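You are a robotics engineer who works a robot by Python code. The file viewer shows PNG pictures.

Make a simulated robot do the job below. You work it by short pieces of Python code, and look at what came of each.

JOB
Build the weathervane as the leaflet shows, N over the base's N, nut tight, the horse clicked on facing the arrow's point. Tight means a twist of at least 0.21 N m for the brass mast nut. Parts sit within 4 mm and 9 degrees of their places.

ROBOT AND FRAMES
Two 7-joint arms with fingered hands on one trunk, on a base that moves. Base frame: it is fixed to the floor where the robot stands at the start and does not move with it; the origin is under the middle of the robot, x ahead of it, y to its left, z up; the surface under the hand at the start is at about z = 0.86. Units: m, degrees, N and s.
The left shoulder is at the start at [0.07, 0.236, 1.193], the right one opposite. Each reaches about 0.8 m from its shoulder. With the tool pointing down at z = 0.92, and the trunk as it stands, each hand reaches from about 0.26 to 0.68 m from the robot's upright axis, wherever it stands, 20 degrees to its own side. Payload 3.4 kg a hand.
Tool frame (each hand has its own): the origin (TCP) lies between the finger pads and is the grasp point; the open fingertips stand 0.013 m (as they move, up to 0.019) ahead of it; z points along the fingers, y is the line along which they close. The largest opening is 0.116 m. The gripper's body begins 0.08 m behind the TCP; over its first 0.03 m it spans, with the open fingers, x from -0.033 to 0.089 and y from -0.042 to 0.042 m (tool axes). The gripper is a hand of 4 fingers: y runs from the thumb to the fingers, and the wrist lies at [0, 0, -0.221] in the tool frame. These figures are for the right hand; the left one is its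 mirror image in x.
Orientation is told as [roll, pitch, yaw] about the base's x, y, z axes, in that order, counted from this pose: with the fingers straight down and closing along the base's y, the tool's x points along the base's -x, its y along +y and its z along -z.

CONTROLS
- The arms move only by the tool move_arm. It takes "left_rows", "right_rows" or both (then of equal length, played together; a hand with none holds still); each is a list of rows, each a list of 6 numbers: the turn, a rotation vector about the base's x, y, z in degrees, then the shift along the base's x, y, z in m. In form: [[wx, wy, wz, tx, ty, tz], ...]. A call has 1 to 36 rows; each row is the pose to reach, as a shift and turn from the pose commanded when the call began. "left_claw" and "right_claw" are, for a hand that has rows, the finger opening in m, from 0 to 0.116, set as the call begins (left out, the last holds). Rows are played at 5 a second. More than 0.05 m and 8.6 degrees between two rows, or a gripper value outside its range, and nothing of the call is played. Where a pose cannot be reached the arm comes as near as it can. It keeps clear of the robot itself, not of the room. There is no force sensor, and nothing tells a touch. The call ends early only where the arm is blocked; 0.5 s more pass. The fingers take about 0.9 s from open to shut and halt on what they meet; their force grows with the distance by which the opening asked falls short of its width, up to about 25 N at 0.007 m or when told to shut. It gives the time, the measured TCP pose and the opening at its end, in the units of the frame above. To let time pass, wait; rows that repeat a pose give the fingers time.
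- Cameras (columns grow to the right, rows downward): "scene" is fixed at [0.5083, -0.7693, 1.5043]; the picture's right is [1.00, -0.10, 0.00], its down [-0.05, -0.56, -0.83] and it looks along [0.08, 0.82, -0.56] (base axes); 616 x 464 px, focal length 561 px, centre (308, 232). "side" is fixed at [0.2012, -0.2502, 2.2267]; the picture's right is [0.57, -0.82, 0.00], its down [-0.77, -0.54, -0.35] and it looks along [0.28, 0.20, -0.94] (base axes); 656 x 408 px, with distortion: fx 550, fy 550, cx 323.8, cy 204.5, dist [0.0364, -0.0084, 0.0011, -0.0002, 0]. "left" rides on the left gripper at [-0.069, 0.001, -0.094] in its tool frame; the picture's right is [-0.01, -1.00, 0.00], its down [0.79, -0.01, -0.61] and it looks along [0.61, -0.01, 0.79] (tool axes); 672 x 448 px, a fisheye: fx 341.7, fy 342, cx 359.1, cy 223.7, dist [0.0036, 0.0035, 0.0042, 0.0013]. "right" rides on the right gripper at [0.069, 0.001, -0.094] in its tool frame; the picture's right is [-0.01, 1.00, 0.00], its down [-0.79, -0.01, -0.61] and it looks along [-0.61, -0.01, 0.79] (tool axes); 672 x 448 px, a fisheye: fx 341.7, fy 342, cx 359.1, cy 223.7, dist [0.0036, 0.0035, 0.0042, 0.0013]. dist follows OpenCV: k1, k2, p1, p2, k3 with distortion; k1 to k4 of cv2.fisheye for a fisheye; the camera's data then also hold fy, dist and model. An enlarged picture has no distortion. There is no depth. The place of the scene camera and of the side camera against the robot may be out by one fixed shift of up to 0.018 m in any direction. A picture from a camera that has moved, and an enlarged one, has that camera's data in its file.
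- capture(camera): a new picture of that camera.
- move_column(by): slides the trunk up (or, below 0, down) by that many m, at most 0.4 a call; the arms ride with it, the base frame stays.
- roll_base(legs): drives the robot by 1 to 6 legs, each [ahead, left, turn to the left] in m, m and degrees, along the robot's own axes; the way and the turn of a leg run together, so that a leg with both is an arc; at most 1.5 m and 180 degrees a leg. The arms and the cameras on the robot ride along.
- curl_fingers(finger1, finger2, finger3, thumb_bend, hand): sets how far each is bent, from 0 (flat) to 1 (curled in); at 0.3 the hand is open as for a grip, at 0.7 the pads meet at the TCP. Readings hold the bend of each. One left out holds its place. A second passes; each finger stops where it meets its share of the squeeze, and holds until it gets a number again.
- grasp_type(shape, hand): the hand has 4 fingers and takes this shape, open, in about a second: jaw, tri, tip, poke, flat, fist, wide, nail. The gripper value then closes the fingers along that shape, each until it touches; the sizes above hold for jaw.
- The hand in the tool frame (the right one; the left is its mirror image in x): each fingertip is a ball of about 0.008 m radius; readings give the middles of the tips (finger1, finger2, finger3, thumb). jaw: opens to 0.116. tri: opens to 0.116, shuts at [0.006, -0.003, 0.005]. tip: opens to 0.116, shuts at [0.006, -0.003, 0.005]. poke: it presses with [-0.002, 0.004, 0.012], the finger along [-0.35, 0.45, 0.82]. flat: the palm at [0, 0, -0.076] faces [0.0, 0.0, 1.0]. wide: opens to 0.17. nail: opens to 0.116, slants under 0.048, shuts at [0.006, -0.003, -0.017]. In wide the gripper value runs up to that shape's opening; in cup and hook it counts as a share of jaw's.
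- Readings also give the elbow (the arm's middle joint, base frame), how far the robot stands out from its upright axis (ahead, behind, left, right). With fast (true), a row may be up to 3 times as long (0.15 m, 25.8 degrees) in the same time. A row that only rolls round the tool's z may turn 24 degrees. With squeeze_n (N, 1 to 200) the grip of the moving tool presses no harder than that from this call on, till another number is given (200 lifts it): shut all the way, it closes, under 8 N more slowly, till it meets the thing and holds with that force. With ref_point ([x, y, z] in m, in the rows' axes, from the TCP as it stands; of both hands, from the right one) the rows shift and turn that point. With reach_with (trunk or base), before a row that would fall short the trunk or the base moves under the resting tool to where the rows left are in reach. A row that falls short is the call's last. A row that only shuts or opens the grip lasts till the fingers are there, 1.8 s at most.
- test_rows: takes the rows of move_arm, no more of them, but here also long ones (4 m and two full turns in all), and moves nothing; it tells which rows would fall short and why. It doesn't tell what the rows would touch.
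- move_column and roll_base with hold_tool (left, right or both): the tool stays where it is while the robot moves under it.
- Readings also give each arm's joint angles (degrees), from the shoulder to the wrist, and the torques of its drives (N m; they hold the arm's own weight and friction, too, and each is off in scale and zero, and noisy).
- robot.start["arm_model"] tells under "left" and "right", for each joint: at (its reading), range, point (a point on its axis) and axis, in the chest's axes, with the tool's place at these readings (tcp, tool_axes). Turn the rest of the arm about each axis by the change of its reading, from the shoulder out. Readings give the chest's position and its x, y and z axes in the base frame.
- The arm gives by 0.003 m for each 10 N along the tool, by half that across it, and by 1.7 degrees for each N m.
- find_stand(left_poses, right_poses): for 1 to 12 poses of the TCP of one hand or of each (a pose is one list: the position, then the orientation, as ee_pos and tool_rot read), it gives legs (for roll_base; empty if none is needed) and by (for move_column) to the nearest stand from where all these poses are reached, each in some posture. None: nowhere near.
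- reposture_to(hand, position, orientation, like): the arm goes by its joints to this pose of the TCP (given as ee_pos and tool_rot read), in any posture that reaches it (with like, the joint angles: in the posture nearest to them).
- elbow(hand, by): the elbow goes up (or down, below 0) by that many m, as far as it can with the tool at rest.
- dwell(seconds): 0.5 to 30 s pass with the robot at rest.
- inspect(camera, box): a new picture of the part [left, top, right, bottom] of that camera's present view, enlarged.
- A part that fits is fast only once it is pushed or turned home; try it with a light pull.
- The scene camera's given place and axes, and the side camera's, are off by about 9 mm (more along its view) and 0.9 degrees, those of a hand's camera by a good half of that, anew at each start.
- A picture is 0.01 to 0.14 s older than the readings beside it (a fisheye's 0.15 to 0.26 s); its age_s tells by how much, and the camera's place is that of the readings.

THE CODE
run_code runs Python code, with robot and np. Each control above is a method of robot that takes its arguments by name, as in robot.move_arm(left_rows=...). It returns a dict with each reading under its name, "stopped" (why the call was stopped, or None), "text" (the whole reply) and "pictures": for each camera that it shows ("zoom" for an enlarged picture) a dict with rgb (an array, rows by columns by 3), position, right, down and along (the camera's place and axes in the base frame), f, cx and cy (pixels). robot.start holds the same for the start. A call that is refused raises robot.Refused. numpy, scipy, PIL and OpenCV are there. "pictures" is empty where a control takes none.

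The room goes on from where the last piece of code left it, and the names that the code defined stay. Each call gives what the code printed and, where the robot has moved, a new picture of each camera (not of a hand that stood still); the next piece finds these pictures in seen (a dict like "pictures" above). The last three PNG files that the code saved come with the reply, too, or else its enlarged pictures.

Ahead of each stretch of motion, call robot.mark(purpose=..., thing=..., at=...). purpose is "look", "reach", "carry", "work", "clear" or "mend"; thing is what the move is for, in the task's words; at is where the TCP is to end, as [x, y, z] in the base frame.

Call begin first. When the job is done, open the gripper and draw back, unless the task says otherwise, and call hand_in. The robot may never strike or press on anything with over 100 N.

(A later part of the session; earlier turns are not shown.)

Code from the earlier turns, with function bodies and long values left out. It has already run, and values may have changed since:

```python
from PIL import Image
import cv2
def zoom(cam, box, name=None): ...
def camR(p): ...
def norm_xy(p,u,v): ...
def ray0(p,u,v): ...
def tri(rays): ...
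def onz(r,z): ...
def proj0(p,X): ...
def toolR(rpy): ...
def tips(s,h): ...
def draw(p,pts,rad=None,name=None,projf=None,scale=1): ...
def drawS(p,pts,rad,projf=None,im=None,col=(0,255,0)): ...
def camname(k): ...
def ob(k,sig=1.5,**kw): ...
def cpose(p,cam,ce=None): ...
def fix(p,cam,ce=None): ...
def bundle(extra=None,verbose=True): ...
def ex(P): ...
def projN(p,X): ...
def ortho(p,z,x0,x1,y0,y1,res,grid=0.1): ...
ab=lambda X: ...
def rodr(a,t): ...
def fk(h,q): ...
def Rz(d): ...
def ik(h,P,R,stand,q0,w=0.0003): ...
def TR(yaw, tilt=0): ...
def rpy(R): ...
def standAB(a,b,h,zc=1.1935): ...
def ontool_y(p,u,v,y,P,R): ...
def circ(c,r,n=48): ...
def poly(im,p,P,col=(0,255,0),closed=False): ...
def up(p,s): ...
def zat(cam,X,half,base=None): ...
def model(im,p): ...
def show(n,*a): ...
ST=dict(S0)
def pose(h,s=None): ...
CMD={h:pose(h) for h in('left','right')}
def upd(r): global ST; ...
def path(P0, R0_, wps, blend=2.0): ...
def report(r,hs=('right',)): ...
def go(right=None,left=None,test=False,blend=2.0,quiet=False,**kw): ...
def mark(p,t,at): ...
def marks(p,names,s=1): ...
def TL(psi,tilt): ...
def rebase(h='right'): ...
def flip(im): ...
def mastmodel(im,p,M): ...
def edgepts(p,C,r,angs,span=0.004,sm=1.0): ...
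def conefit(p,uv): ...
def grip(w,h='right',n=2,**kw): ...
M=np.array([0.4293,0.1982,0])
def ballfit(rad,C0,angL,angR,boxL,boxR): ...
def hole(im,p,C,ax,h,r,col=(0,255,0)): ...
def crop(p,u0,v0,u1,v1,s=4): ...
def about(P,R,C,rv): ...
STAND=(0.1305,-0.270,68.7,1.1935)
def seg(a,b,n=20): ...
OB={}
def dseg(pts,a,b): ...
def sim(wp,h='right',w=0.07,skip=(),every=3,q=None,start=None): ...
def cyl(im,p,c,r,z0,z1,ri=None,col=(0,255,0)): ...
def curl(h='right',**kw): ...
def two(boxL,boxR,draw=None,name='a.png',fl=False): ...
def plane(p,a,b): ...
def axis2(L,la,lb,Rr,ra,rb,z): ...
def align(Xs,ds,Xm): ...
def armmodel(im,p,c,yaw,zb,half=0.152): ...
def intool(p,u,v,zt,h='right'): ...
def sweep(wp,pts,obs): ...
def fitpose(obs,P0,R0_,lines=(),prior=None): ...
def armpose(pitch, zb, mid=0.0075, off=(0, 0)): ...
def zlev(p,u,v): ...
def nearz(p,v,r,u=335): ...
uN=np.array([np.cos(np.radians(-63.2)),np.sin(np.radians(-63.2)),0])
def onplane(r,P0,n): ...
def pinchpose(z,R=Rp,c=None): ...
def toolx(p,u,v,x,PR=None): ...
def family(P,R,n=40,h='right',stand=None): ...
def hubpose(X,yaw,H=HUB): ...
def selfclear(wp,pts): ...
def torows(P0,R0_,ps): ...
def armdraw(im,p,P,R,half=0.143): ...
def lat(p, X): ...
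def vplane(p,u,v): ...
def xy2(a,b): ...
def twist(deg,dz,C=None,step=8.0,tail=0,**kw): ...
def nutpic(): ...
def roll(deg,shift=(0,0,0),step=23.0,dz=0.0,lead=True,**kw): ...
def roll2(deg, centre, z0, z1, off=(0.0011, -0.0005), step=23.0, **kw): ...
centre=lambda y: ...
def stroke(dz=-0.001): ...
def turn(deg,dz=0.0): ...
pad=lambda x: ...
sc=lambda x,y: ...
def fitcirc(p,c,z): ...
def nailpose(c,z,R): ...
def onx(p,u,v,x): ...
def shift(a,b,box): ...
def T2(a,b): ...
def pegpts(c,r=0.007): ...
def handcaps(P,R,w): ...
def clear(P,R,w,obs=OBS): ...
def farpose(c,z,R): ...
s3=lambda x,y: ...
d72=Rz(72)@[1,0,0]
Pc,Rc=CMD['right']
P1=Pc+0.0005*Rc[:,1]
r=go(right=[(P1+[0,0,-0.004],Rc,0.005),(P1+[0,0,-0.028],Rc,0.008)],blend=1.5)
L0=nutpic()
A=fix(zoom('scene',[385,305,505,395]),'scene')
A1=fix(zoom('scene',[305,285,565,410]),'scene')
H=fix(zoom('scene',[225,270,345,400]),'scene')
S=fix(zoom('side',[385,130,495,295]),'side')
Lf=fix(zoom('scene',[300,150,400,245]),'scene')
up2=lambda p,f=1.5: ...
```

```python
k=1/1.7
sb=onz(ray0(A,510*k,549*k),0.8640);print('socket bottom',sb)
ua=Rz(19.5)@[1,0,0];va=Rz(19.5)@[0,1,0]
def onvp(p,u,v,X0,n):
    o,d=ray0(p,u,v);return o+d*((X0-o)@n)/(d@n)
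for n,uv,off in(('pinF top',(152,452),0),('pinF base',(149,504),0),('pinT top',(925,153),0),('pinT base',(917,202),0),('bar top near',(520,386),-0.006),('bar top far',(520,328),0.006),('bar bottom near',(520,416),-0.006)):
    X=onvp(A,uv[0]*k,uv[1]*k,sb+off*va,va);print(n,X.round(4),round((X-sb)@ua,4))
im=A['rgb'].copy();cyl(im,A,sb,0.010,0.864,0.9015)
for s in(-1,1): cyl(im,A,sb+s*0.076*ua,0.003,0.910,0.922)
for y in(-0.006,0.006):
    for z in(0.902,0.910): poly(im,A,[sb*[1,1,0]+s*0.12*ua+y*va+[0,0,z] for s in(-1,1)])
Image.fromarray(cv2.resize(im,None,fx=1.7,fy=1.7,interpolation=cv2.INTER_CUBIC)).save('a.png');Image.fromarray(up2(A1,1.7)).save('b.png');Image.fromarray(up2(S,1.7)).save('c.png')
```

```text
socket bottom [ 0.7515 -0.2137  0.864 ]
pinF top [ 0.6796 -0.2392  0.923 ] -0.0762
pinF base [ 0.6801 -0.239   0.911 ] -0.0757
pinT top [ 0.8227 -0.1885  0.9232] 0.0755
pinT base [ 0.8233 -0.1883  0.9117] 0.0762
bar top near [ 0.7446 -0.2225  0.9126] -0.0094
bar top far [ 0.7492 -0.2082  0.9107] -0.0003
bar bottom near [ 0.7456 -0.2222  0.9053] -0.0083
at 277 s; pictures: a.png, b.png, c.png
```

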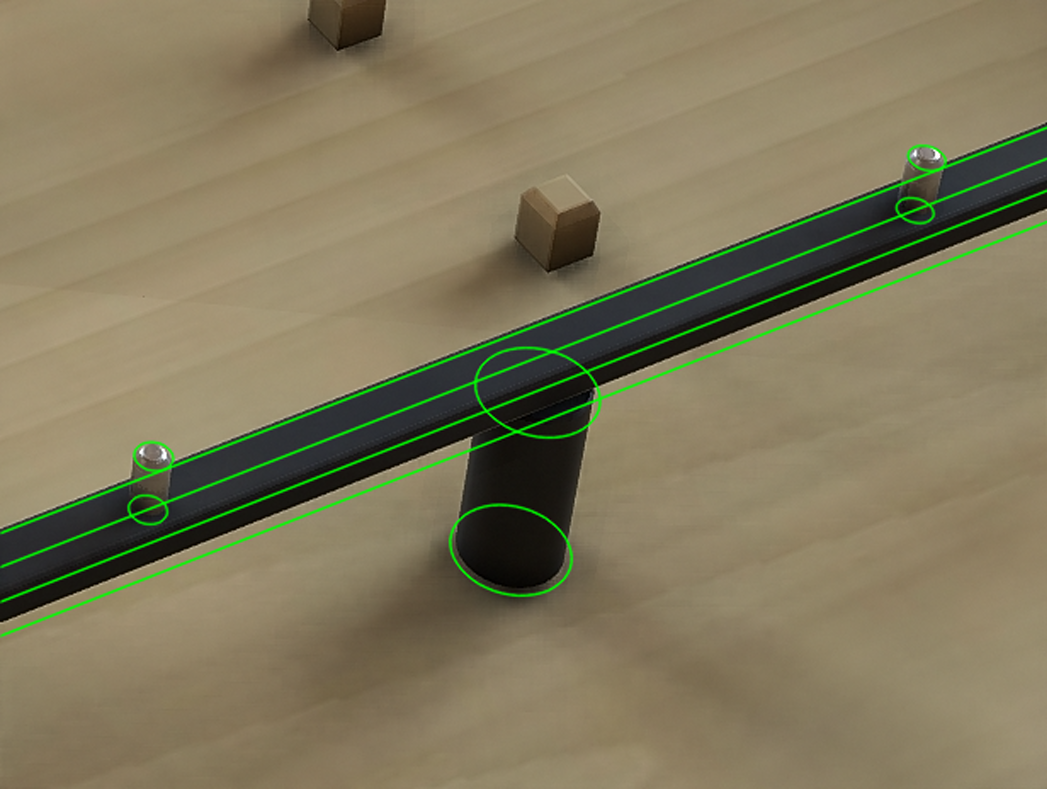

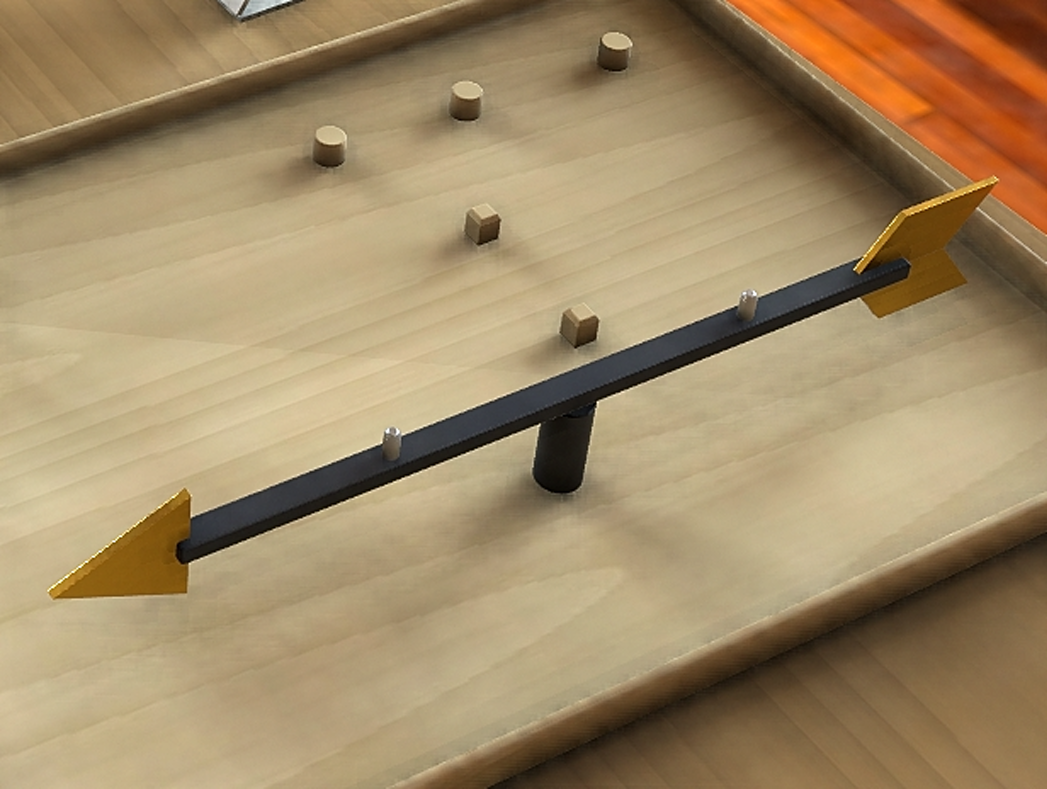

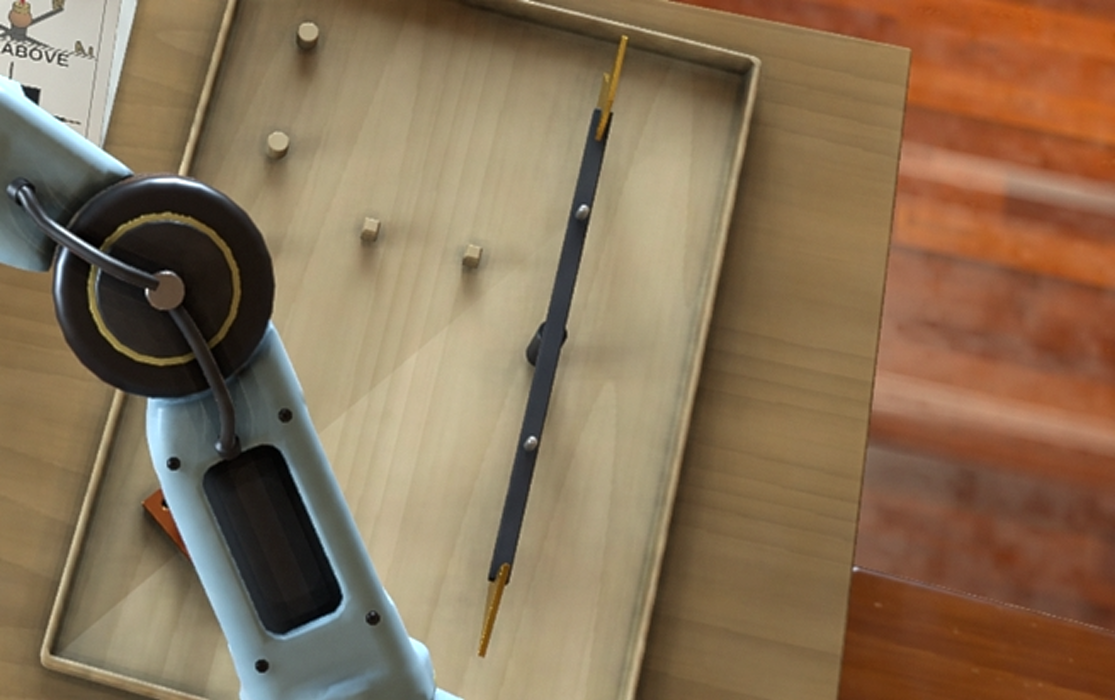

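```python
AC=np.array([0.7515,-0.2130,0.9095])
HC=(np.array([0.4973,-0.2269,0])+np.array([0.5392,-0.0798,0]))/2
cam_s=np.array([0.5083,-0.7693,1.5043])
def los(J,X):
    pts=np.array([cam_s+(X-cam_s)*t for t in np.linspace(0,1,200)])
    return round(min(dseg(pts,J[1],J[3])-0.055,dseg(pts,J[3],J[3])-0.07,dseg(pts,J[3],J[5])-0.045,dseg(pts,J[0],J[1])-0.08),3)
for by in(0.0,0.12,0.16,0.2):
    st=(STAND[0],STAND[1],STAND[2],1.196+by);q=np.array(ST['right_joint angles']);print('by',by)
    for n,P,R in(('arrow pick',AC+[0,0,0.005],TR(19.5)),('arrow hover',np.r_[M[:2],1.225],TR(116.8)),('horse pick',np.r_[HC[:2],0.95],TR(74)),('horse lift',np.r_[HC[0]+0.06,HC[1]+0.05,1.15],TR(84)),('horse hover',np.r_[M[:2],1.28],TR(116.8))):
        q,e,J=ik('right',P,R,st,q);print('  ',n,q.round(),round(e,4),J[3].round(2),[los(J,np.r_[M[:2],1.185]+s*0.076*uN) for s in(1,0,-1)] if 'hover' in n else '')
    ql,e,J=ik('left',*CMD['left'],st,np.array(ST['left_joint angles']));print('   left',ql.round(),e)
```

```text
by 0.0
   arrow pick [  98.  114. -106.  107.  -96.   83.  133.] 0.0 [ 0.59 -0.47  1.18] 
   arrow hover [116.  11. -88.  46. -75. 113.  80.] 0.0 [ 0.48 -0.07  1.32] [np.float64(-0.033), np.float64(-0.052), np.float64(-0.029)]
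   horse pick [ 40. 107. -51. 143. -85.  76. 124.] 0.025 [ 0.62 -0.41  1.25] 
   horse lift [ 24. 117.  -0. 123. -55.  97. 103.] 0.0 [ 0.59 -0.4   1.32] 
   horse hover [-56. 146.  90.  77. -67.  99.  90.] 0.0748 [ 0.57 -0.15  1.33] [np.float64(-0.029), np.float64(-0.007), np.float64(0.013)]
   left [110.  36. -96.  79. -51.  74.  45.] 4.313101720237248e-08
by 0.12
   arrow pick [  90.  103. -123.   97.  -95.   58.  134.] 0.0 [ 0.61 -0.43  1.3 ] 
   arrow hover [110.  21. -98.  68. -72.  96.  88.] 0.0 [ 0.53 -0.09  1.4 ] [np.float64(0.006), np.float64(-0.015), np.float64(-0.034)]
   horse pick [  85.   98. -123.  141. -120.   67.  134.] 0.0 [ 0.62 -0.41  1.3 ] 
   horse lift [109.  97. -96. 133. -83. 101. 111.] 0.0 [ 0.63 -0.4   1.31] 
   horse hover [111.  18. -89.  60. -76. 106.  87.] 0.0 [ 0.52 -0.08  1.41] [np.float64(0.013), np.float64(-0.009), np.float64(-0.028)]
   left [ 100.   39. -101.   86.  -56.   61.   42.] 2.2467218463592832e-07
by 0.16
   arrow pick [  88.   97. -130.   92.  -91.   48.  134.] 0.0 [ 0.63 -0.4   1.34] 
   arrow hover [ 109.   22. -104.   71.  -71.   90.   89.] 0.0 [ 0.54 -0.09  1.44] [np.float64(0.031), np.float64(0.011), np.float64(-0.007)]
   horse pick [  84.   92. -129.  136. -125.   60.  138.] 0.0 [ 0.63 -0.38  1.34] 
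   horse lift [ 107.   99. -102.  134.  -89.   95.  111.] 0.0 [ 0.63 -0.4   1.35] 
   horse hover [108.  21. -91.  66. -77. 101.  89.] 0.0 [ 0.53 -0.08  1.44] [np.float64(0.032), np.float64(0.013), np.float64(-0.005)]
   left [  96.   38. -103.   86.  -58.   57.   40.] 2.7422444931209333e-07
by 0.2
   arrow pick [  83.   88. -135.   85.  -84.   38.  133.] 0.0 [ 0.64 -0.37  1.37] 
   arrow hover [ 108.   22. -110.   74.  -70.   84.   89.] 0.0 [ 0.54 -0.09  1.47] [np.float64(0.045), np.float64(0.026), np.float64(0.01)]
   horse pick [  81.   84. -134.  129. -130.   53.  144.] 0.0 [ 0.64 -0.35  1.37] 
   horse lift [ 103.   99. -107.  134.  -95.   88.  110.] 0.0 [ 0.63 -0.4   1.38] 
   horse hover [104.  22. -93.  70. -78.  97.  90.] 0.0 [ 0.54 -0.08  1.46] [np.float64(0.045), np.float64(0.026), np.float64(0.01)]
   left [  92.   38. -104.   84.  -59.   53.   37.] 3.093754097642467e-07
at 277 s; pictures: none, as the robot has not moved
```

```python
Pc,Rc=CMD['right']
mark('clear','white washer',Pc+[0,0,0.2])
r=upd(robot.move_column(by=0.2,hold_tool='left'));print(r['stopped'],r['time_s'],r['left_ee_pos'],r['left_tool_rot'],r['right_ee_pos'],r['right_tool_rot'],r['chest position'],r['right_joint angles'],r['left_joint angles'],r['trunk travel left (down, up)'])
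rebase('right');rebase('left')
Ra=TR(19.5)
wp=[(np.r_[0.62,0.02,1.24],TR(50),0.048,8),(np.r_[0.735,-0.19,1.04],Ra,0.048,8),(AC+[0,0,0.06],Ra,0.035),(AC+[0,0,0.035],Ra,0.02)]
q=sim(wp,w=0.036,every=2)
L=nutpic()
```

```text
None 280.3 [0.2664, 0.2488, 1.1526] [0.1, 34.9, 162.0] [0.4364, 0.2171, 1.33] [-0.1, 0.1, 71.8] [0.1308, -0.2684, 1.3942] [115.6, 15.2, -104.9, 57.1, -65.3, 97.0, 126.9] [92.9, 38.9, -104.3, 86.4, -59.5, 52.8, 38.1] [-0.903, 0.037]
0 [0.445 0.208 1.326] [ 115.   18. -105.   60.  -66.   96.  128.] 0.0 elb [ 0.52 -0.08  1.5 ]
2 [0.499 0.15  1.3  ] [ 117.   36. -108.   81.  -68.   93.  136.] 0.0 elb [ 0.58 -0.14  1.5 ]
4 [0.559 0.085 1.27 ] [ 120.   53. -112.   95.  -73.   91.  140.] 0.0 elb [ 0.62 -0.21  1.48]
6 [0.617 0.02  1.236] [ 121.   70. -115.  104.  -79.   91.  141.] 0.0 elb [ 0.65 -0.28  1.44]
8 [ 0.655 -0.045  1.178] [ 119.   86. -119.  111.  -88.   89.  143.] 0.0 elb [ 0.64 -0.35  1.4 ]
10 [ 0.691 -0.109  1.117] [ 115.  100. -122.  112.  -97.   84.  142.] 0.0 elb [ 0.62 -0.4   1.37]
12 [ 0.725 -0.172  1.056] [ 111.  108. -127.  107. -101.   76.  139.] 0.0 elb [ 0.6  -0.44  1.36]
14 [ 0.746 -0.205  0.993] [ 110.  107. -137.   98. -101.   64.  135.] 0.0 elb [ 0.61 -0.44  1.35]
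16 [ 0.752 -0.213  0.95 ] [ 107.   99. -146.   91.  -94.   51.  134.] 0.0 elb [ 0.62 -0.41  1.36]
17 [ 0.752 -0.213  0.944] [ 105.   97. -146.   90.  -93.   49.  134.] 0.0 elb [ 0.62 -0.4   1.37]
{'horse': (np.float64(0.164), 'cam', 17), 'mast': (np.float64(0.137), 'f-0.0191', 2), 'leaf': (np.float64(0.209), 'f-0.0191', 9), 'arrow': (np.float64(0.029), 'f-0.019-1', 17), 'lefthand': (np.float64(0.205), 'f-0.0191', 0), 'nsM': (np.float64(0.153), 'f0.0191', 5), 'ewM': (np.float64(0.184), 'f-0.0191', 3)}
at 280 s; pictures: scene, right, side, 479_zoom.png
```

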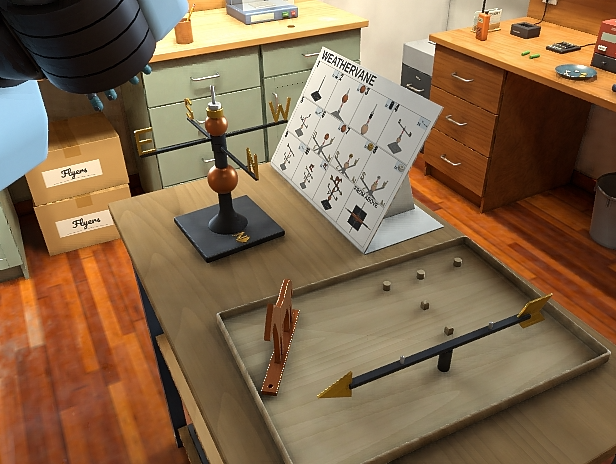

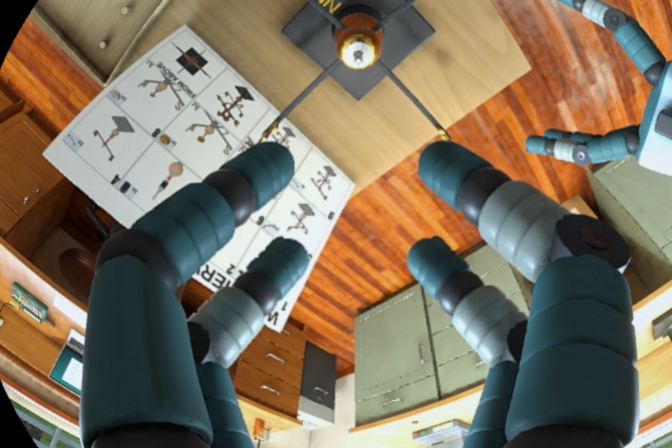

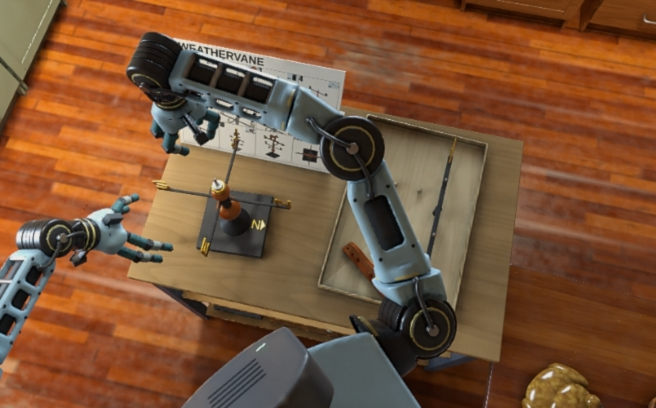

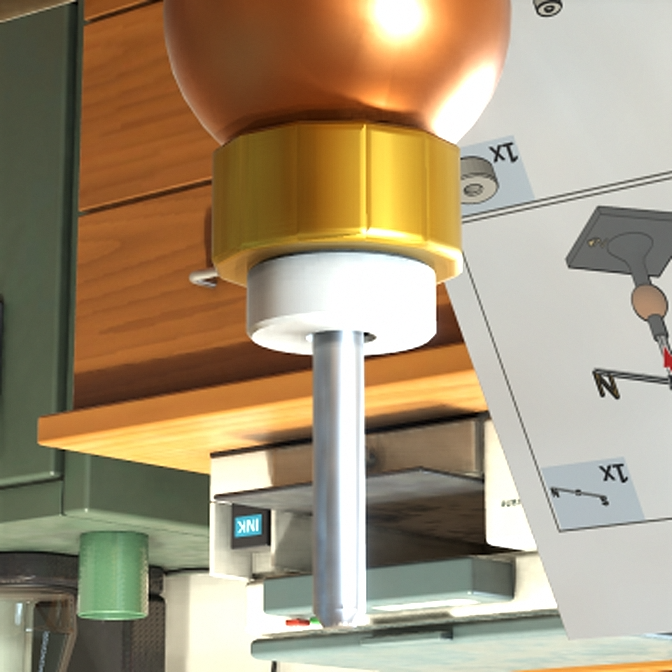

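```python
Sref=fix(zoom('scene',[172,62,252,122]),'scene');Image.fromarray(Sref['rgb']).save('b.png')
t=go(right=wp+[(AC+[0,0,0.004],Ra,0.02)],test=True)
if 'every row' in t['text']:
    mark('reach','arrow',AC+[0,0,0.004])
    r=go(right=wp,right_claw=0.032)
    B=fix(zoom('right',[230,10,490,270]),'right');im=B['rgb'].copy()
    def drawarrow(im,p,c,u,col=(0,255,0)):
        u=np.array(u)/np.linalg.norm(u);v=np.cross([0,0,1],u)
        cyl(im,p,c,0.009,c[2]-0.044,c[2]-0.004,col=col)
        for s in(-1,1): cyl(im,p,c+s*0.076*u,0.003,c[2]+0.004,c[2]+0.016,col=col)
        for y in(-0.006,0.006): poly(im,p,[c+s*u+y*v+[0,0,0.004] for s in np.linspace(-0.15,0.15,31)],col)
    drawarrow(im,B,AC-[0,0,0.0015],ua);Image.fromarray(im).save('a.png')
```

```text
20 rows: every row is in reach
right fingertips at the last pose, as now bent (base frame): [[0.725, -0.194, 0.909], [0.761, -0.182, 0.91], [0.778, -0.23, 0.91], [0.743, -0.243, 0.909]]
t 285.3 stopped: None chest [0.1324, -0.2714, 1.3993]
right [0.7526, -0.2149, 0.9468] [-0.1, -0.2, 19.7] grip 0.0331 | err mm [ 1.1 -1.9  2.3] q [87.0, 95.2, -131.4, 90.6, -90.4, 45.4, 134.5] tq [3.12, 0.29, 4.48, -0.4, -0.03, 0.06, 0.04]
at 285 s; pictures: scene, right, side, b.png, a.png
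```

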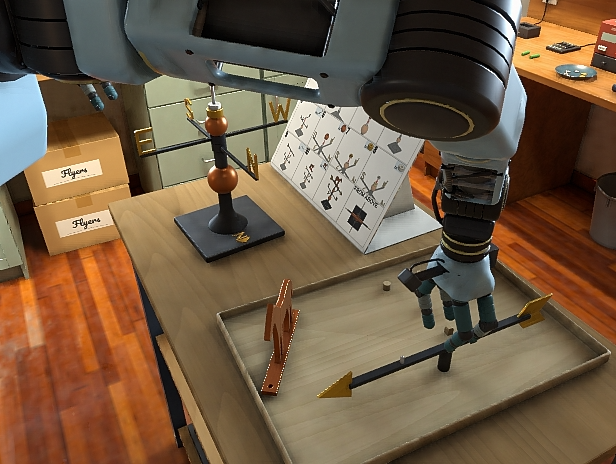

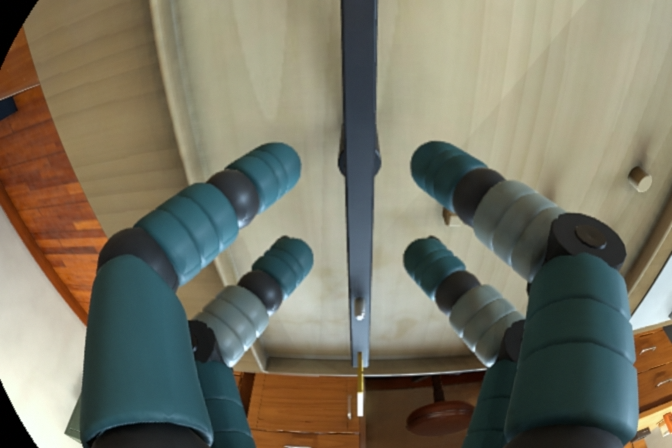

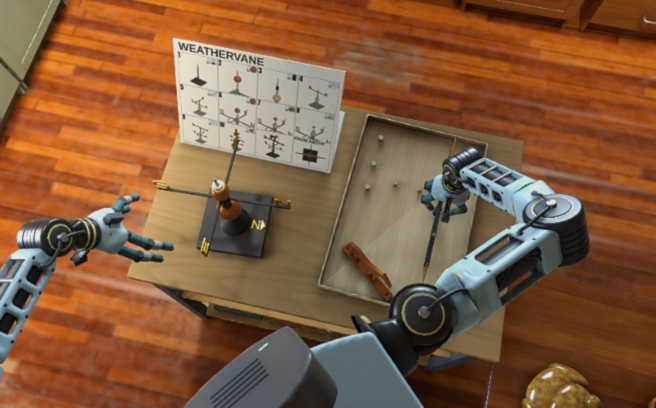

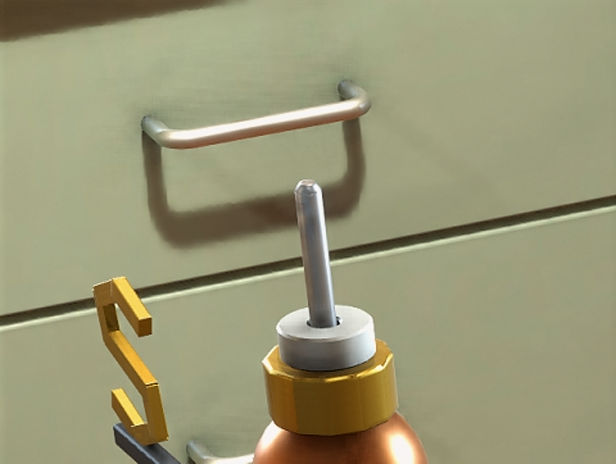

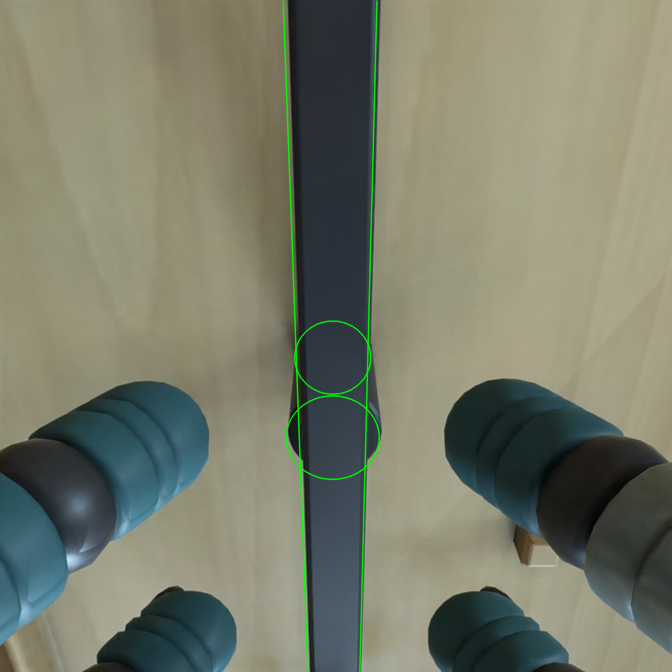

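```python
Pc,Rc=CMD['right']
r=go(right=[(np.r_[(Pc+0.0009*Rc[:,1]-0.0004*ua)[:2],0.9122],Rc,0.012)],right_claw=0.024,blend=1.5)
B=fix(zoom('right',[260,110,460,310]),'right');A=fix(zoom('scene',[410,318,486,375]),'scene')
Image.fromarray(np.hstack([B['rgb'],cv2.resize(cv2.convertScaleAbs(A['rgb'],alpha=1.4),(892,672))])).save('a.png');print(tips(ST,'right'))
```

```text
t 286.9 stopped: None chest [0.1325, -0.2712, 1.3993]
right [0.751, -0.2114, 0.9119] [-0.1, -0.2, 19.7] grip 0.0244 | err mm [ 0.2  0.9 -0.3] q [82.2, 87.6, -135.3, 84.7, -83.7, 36.9, 133.2] tq [3.73, 1.36, 3.46, -1.28, 0.06, -0.05, -0.04]
[[ 0.7265 -0.1995  0.9079]
 [ 0.7618 -0.1864  0.907 ]
 [ 0.775  -0.223   0.9083]
 [ 0.7395 -0.2368  0.9072]]
at 287 s; pictures: scene, right, side, a.png
```

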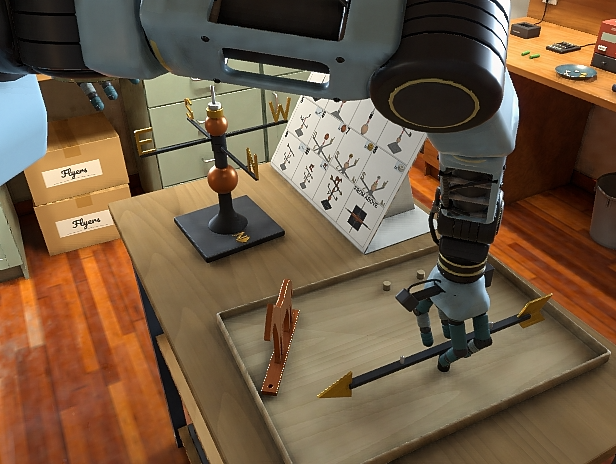

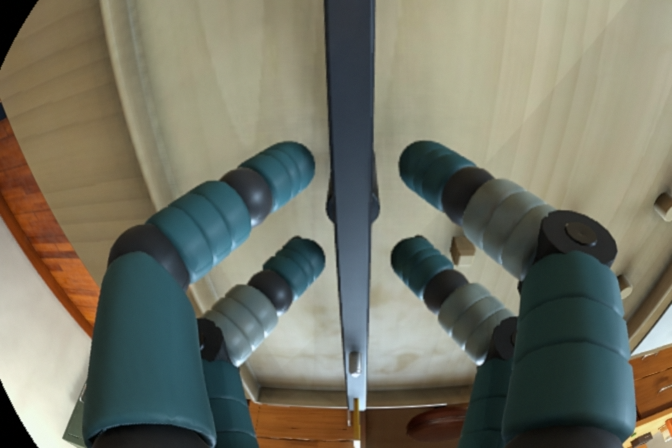

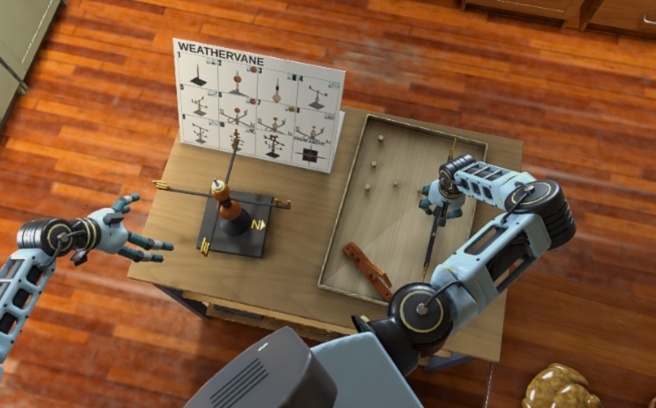

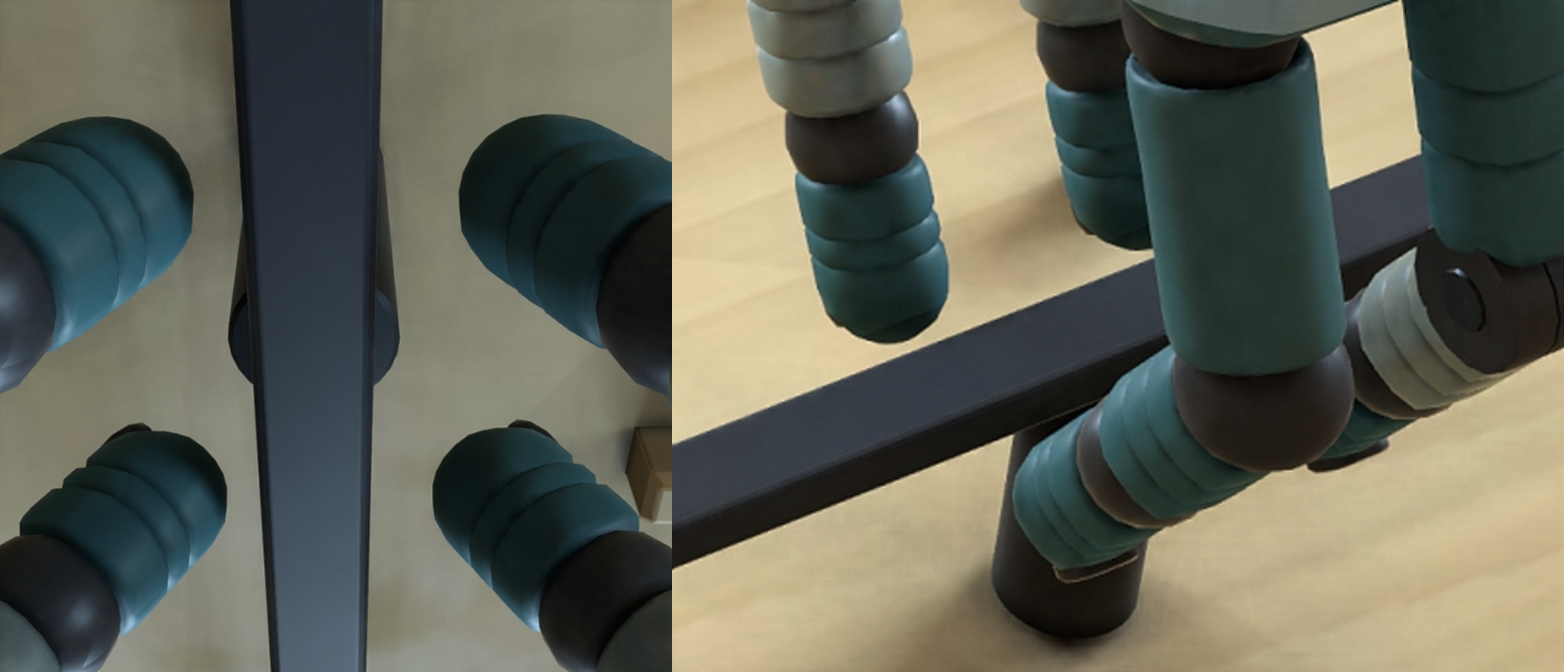

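```python
f1,e1=tri([ray0(A,*s3(886,284)),ray0(B,549,203)]);f2,e2=tri([ray0(A,*s3(1077,500)),ray0(B,104,204)]);print(f1,e1,f2,e2)
# bar top edges: scene line and hand camera line
for n,sa,sb_,ra,rb in(('far top edge',(700,433),(1100,283),(383,10),(366,660)),('near bottom edge',(700,556),(1000,438),(231,10),(271,660))):
    (n1,o1),(n2,o2)=plane(A,s3(*sa),s3(*sb_)),plane(B,ra,rb);X=np.linalg.solve(np.array([n1,n2,ua]),[n1@o1,n2@o2,ua@f1]);print(n,X.round(4))
```

```text
[ 0.7296 -0.1966  0.902 ] [0.0001088586229346699, 0.00010885862293454824] [ 0.7411 -0.2374  0.9062] [0.00039856747532370797, 0.00039856747532378663]
far top edge [ 0.7352 -0.2127  0.9097]
near bottom edge [ 0.7394 -0.2245  0.9052]
at 287 s; pictures: none, as the robot has not moved
```

```python
Pc,Rc=CMD['right']
r=go(right=[(Pc-0.00135*Rc[:,1]+[0,0,0.0016],Rc,0.002)],blend=1.0)
A0=fix(zoom('scene',[305,285,565,410]),'scene')
grip(0.006,squeeze_n=20)
B=fix(zoom('right',[260,110,460,310]),'right');A=fix(zoom('scene',[410,318,486,375]),'scene');A1=fix(zoom('scene',[305,285,565,410]),'scene')
Image.fromarray(np.hstack([B['rgb'],cv2.resize(cv2.convertScaleAbs(A['rgb'],alpha=1.4),(892,672))])).save('a.png');print(tips(ST,'right'))
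print(shift(A0['rgb'],A1['rgb'],(20,280,130,360)),shift(A0['rgb'],A1['rgb'],(510,95,600,195)))
```

```text
t 287.5 stopped: None chest [0.1325, -0.2713, 1.3993]
right [0.7533, -0.2125, 0.9138] [-0.1, -0.3, 19.7] grip 0.0244 | err mm [ 2.   1.1 -0. ] q [82.4, 88.1, -135.1, 85.0, -84.2, 37.3, 133.2] tq [4.62, 2.25, 3.9, -0.65, -0.08, 0.12, -0.03]
grip 0.0111 None [[0.0187, 0.011, 0.0039], [-0.0185, 0.0111, 0.004], [-0.0192, -0.0109, 0.0038], [0.0187, -0.0108, 0.0029]] [0.68, 0.68, 0.68, 0.66]
[[ 0.732  -0.2084  0.9094]
 [ 0.767  -0.1958  0.9094]
 [ 0.7751 -0.2163  0.9097]
 [ 0.7393 -0.229   0.9105]]
(-2, -4, 0.962) (0, 1, 0.937)
at 289 s; pictures: scene, right, side, a.png
```

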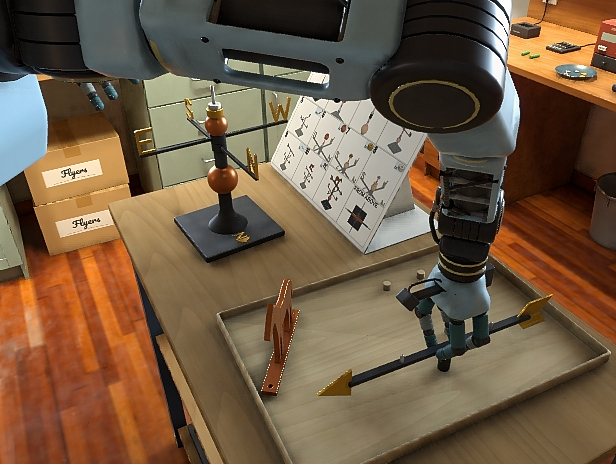

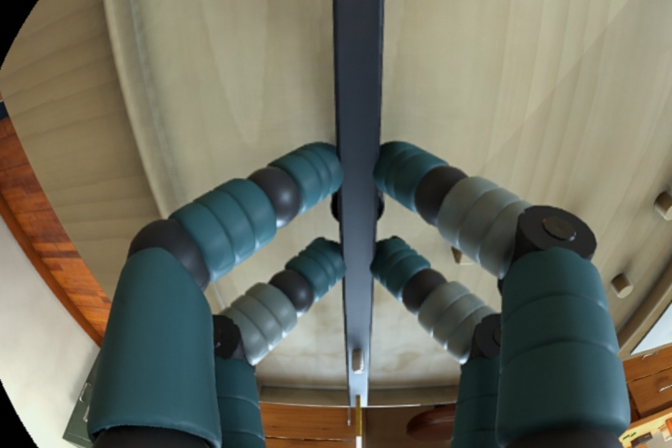

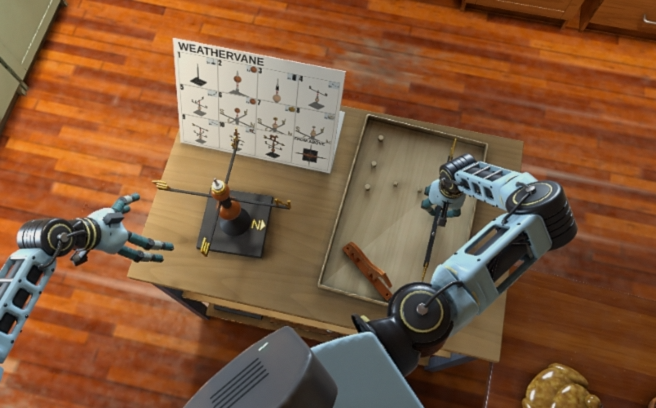

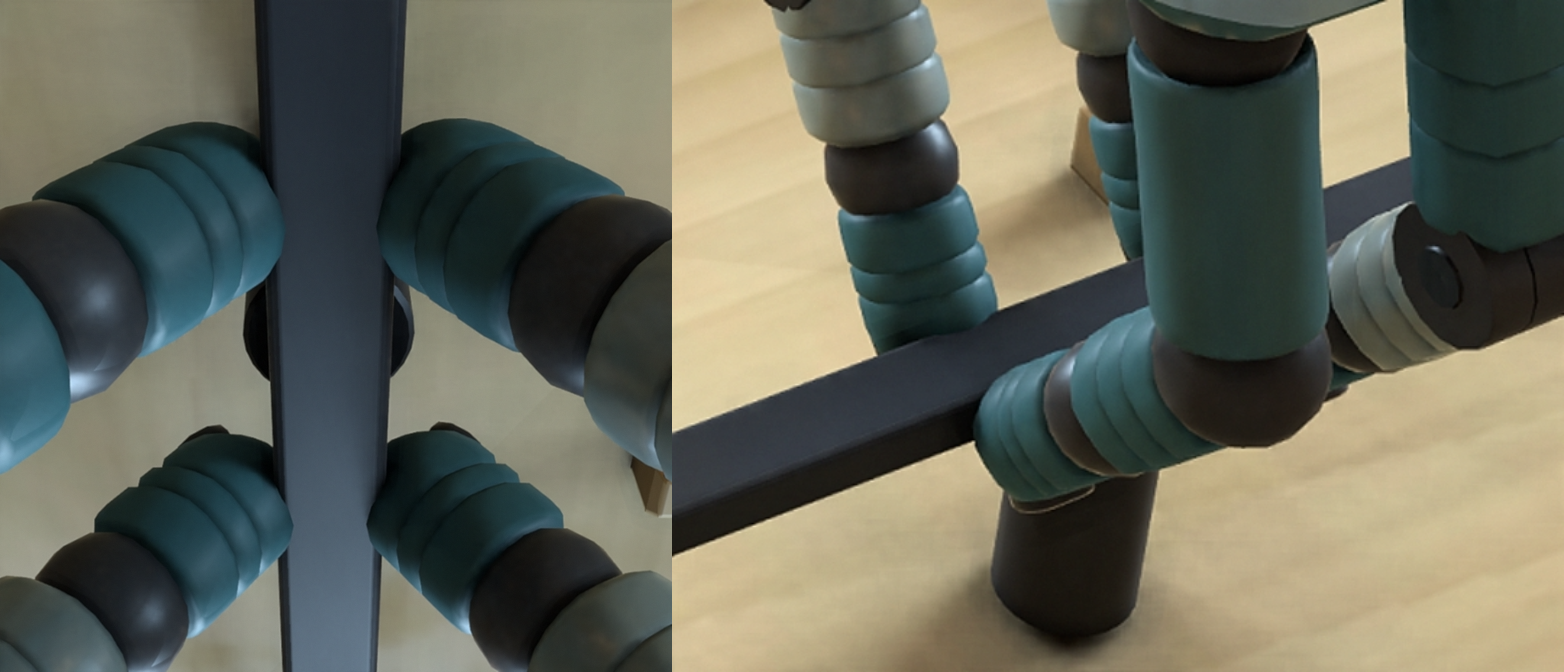

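```python
Pc,Rc=CMD['right'];mark('carry','arrow',np.r_[M[:2],1.175])
r=go(right=[(Pc+[0,0,0.015],Rc,0.008),(Pc+[0,0,0.045],Rc,0.015)],blend=1.5)
B1=fix(zoom('right',[260,110,460,310]),'right');A=fix(zoom('scene',[405,305,505,380]),'scene')
Image.fromarray(np.hstack([B1['rgb'],cv2.resize(cv2.convertScaleAbs(A['rgb'],alpha=1.4),(892,672))])).save('a.png');print(r['right_fingertips'])
print(shift(B['rgb'],B1['rgb'],(240,280,420,390)))
```

```text
t 290.7 stopped: None chest [0.132, -0.2719, 1.403]
right [0.7511, -0.2143, 0.9595] [-0.1, -0.2, 19.7] grip 0.0111 | err mm [-0.2 -0.7  0.7] q [83.8, 97.1, -126.1, 92.4, -91.4, 47.5, 134.6] tq [3.86, 1.98, 5.08, -0.21, -0.04, 0.09, -0.03]
[[0.0187, 0.011, 0.0039], [-0.0185, 0.0111, 0.004], [-0.0192, -0.0109, 0.0038], [0.0187, -0.0108, 0.0029]]
(-1, 0, 0.99)
at 291 s; pictures: scene, right, side, a.png
```

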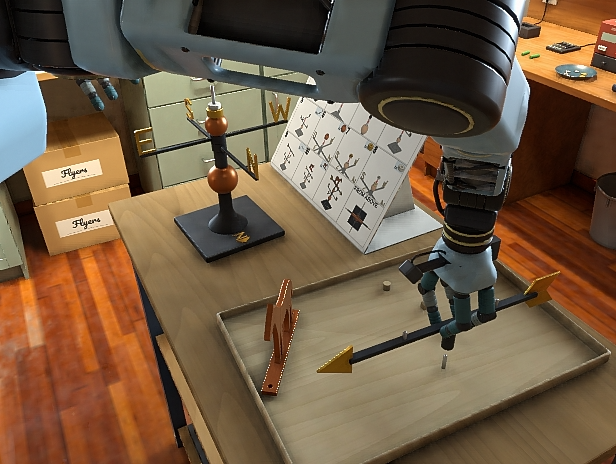

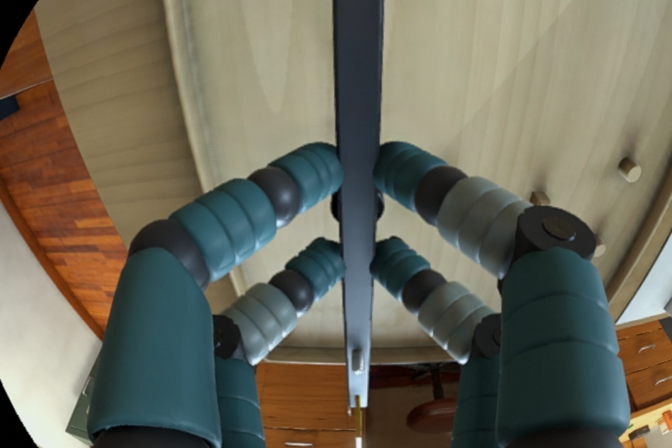

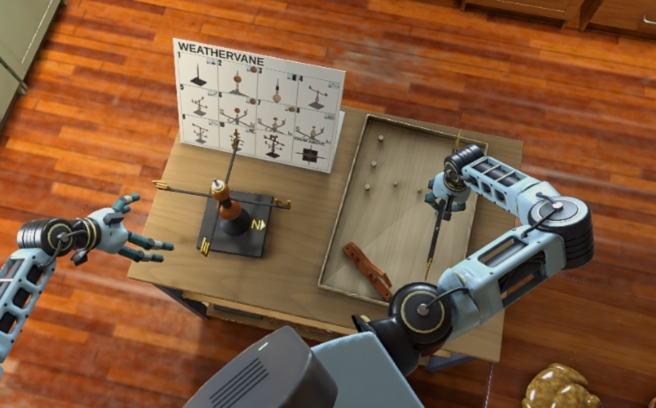

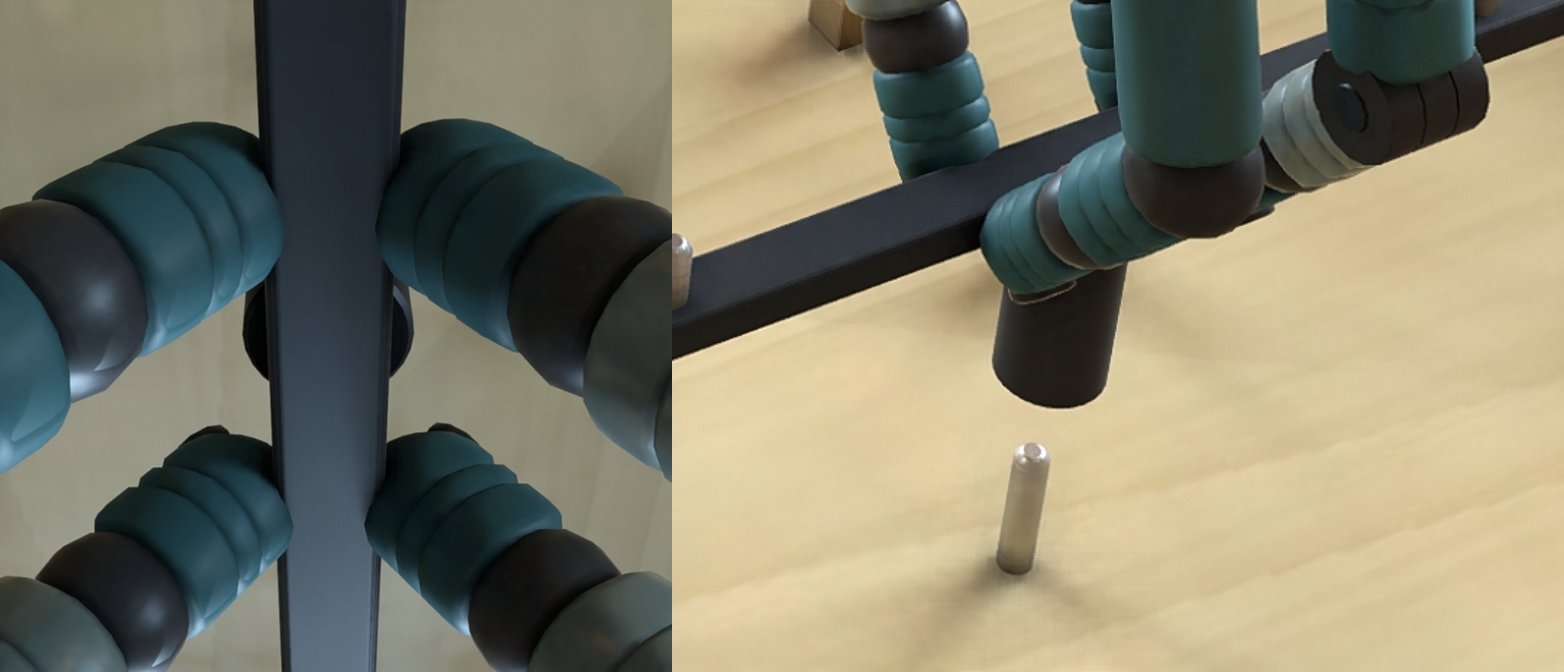

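```python
Pc,Rc=CMD['right'];Rh=TR(116.8)
Pm_,Rm_=pose('right')
hov=np.r_[M[:2],1.2195]-Rh@[0.0005,0.0,0]
wp=[(Pc+[-0.01,0.02,0.10],TR(25),0.04,6),(np.r_[0.66,-0.06,1.20],TR(60),0.045,7),(np.r_[0.50,0.13,1.24],TR(107),0.042,7),(hov+[0.004,-0.004,0.012],Rh,0.03,5),(hov,Rh,0.01)]
apts=np.array([[x,0,0.004+z] for x in np.linspace(-0.19,0.205,30) for z in(0,)]+[[-0.19,0,0.03],[-0.19,0,-0.022],[-0.15,0,0.03],[0.155,0,0.027],[0.155,0,-0.02],[0,0,0.048]])
OB2={k:OB[k] for k in('horse','mast','leaf','lefthand','nsM','ewM')};OB2['shoulder']=np.array([[0.376,-0.291,1.394],[0.376,-0.291,1.30]])
ps=path(Pc,Rc,wp)
for o,pts in OB2.items(): print(o,min((round(float(np.linalg.norm((P+apts@R.T)[:,None]-pts[None],axis=2).min()),3),i) for i,(P,R) in enumerate(ps)))
q=sim(wp,w=0.011,skip=('arrow',),every=3);t=go(right=wp,test=True)
```

```text
horse (0.08, 0)
mast (0.012, 20)
leaf (0.077, 7)
lefthand (0.069, 20)
nsM (0.09, 20)
ewM (0.081, 12)
shoulder (0.216, 8)
0 [ 0.75  -0.211  0.969] [  84.   98. -125.   93.  -92.   50.  134.] 0.0 elb [ 0.62 -0.41  1.39]
3 [ 0.733 -0.181  1.07 ] [  89.  106. -109.  106.  -96.   71.  131.] 0.0 elb [ 0.61 -0.44  1.39]
6 [ 0.686 -0.102  1.155] [  95.   98. -100.  113.  -92.   86.  125.] 0.0 elb [ 0.63 -0.4   1.4 ]
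9 [ 0.627 -0.021  1.208] [ 99.  81. -95. 112. -87.  93. 120.] 0.0 elb [ 0.65 -0.32  1.41]
12 [0.557 0.063 1.226] [ 99.  61. -94. 104. -84.  93. 111.] 0.0 elb [ 0.64 -0.23  1.43]
15 [0.488 0.141 1.238] [ 99.  40. -93.  89. -83.  93.  99.] 0.0 elb [ 0.6  -0.14  1.44]
18 [0.434 0.194 1.228] [ 97.  25. -93.  75. -84.  92.  92.] 0.0 elb [ 0.55 -0.09  1.43]
20 [0.429 0.199 1.22 ] [ 96.  24. -93.  74. -84.  91.  92.] 0.0 elb [ 0.55 -0.08  1.43]
{'horse': (np.float64(0.172), 'cam', 0), 'mast': (np.float64(0.05), 'f-0.019-1', 20), 'leaf': (np.float64(0.229), 'f-0.019-1', 8), 'lefthand': (np.float64(0.135), 'f-0.0191', 20), 'nsM': (np.float64(0.12), 'f0.0191', 13), 'ewM': (np.float64(0.131), 'f0.0191', 20)}
21 rows: every row is in reach
right fingertips at the last pose, as now bent (base frame): [[0.428, 0.177, 1.216], [0.411, 0.211, 1.216], [0.431, 0.221, 1.216], [0.448, 0.187, 1.217]]
at 291 s; pictures: scene, side
```

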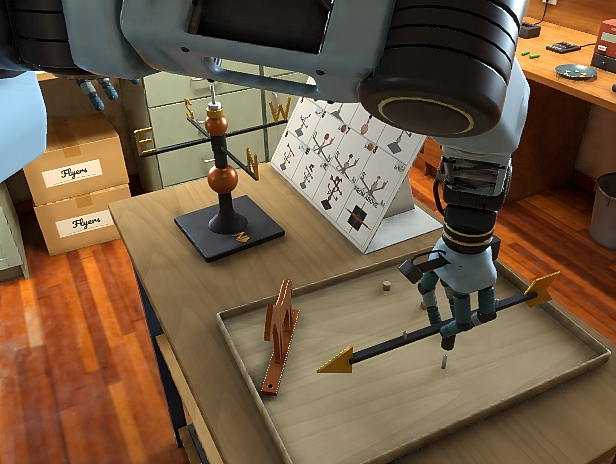

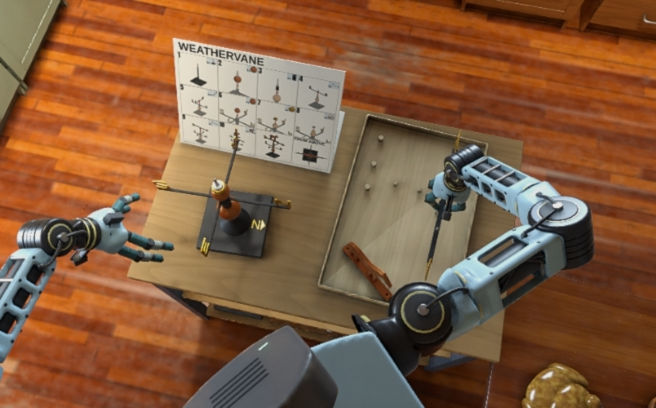

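```python
r=go(right=wp)
def ls(boxL=[305,270,415,380],boxS=[172,45,252,105],name='a.png'):
    L=fix(zoom('left',boxL),'left');S=fix(zoom('scene',boxS),'scene')
    Image.fromarray(np.hstack([L['rgb'],np.pad(S['rgb'],((0,672-S['rgb'].shape[0]),(0,0),(0,0)))])).save(name);return L,S
L,S=ls();B2=fix(zoom('right',[260,110,460,310]),'right');print(shift(B['rgb'],B2['rgb'],(240,280,420,390)),r['right_fingertips'])
```

```text
t 295.6 stopped: None chest [0.1312, -0.2693, 1.4055]
right [0.4289, 0.2013, 1.2205] [0.0, 0.0, 116.9] grip 0.011 | err mm [-0.2  2.7  1. ] q [95.7, 24.2, -91.6, 74.9, -85.3, 92.0, 92.4] tq [14.2, 0.65, 6.19, -0.24, -0.07, 0.0, 0.02]
(-1, 2, 0.671) [[0.0187, 0.011, 0.0039], [-0.0185, 0.0111, 0.004], [-0.0192, -0.0109, 0.0038], [0.0187, -0.0108, 0.0029]]
at 296 s; pictures: scene, right, side, a.png
```

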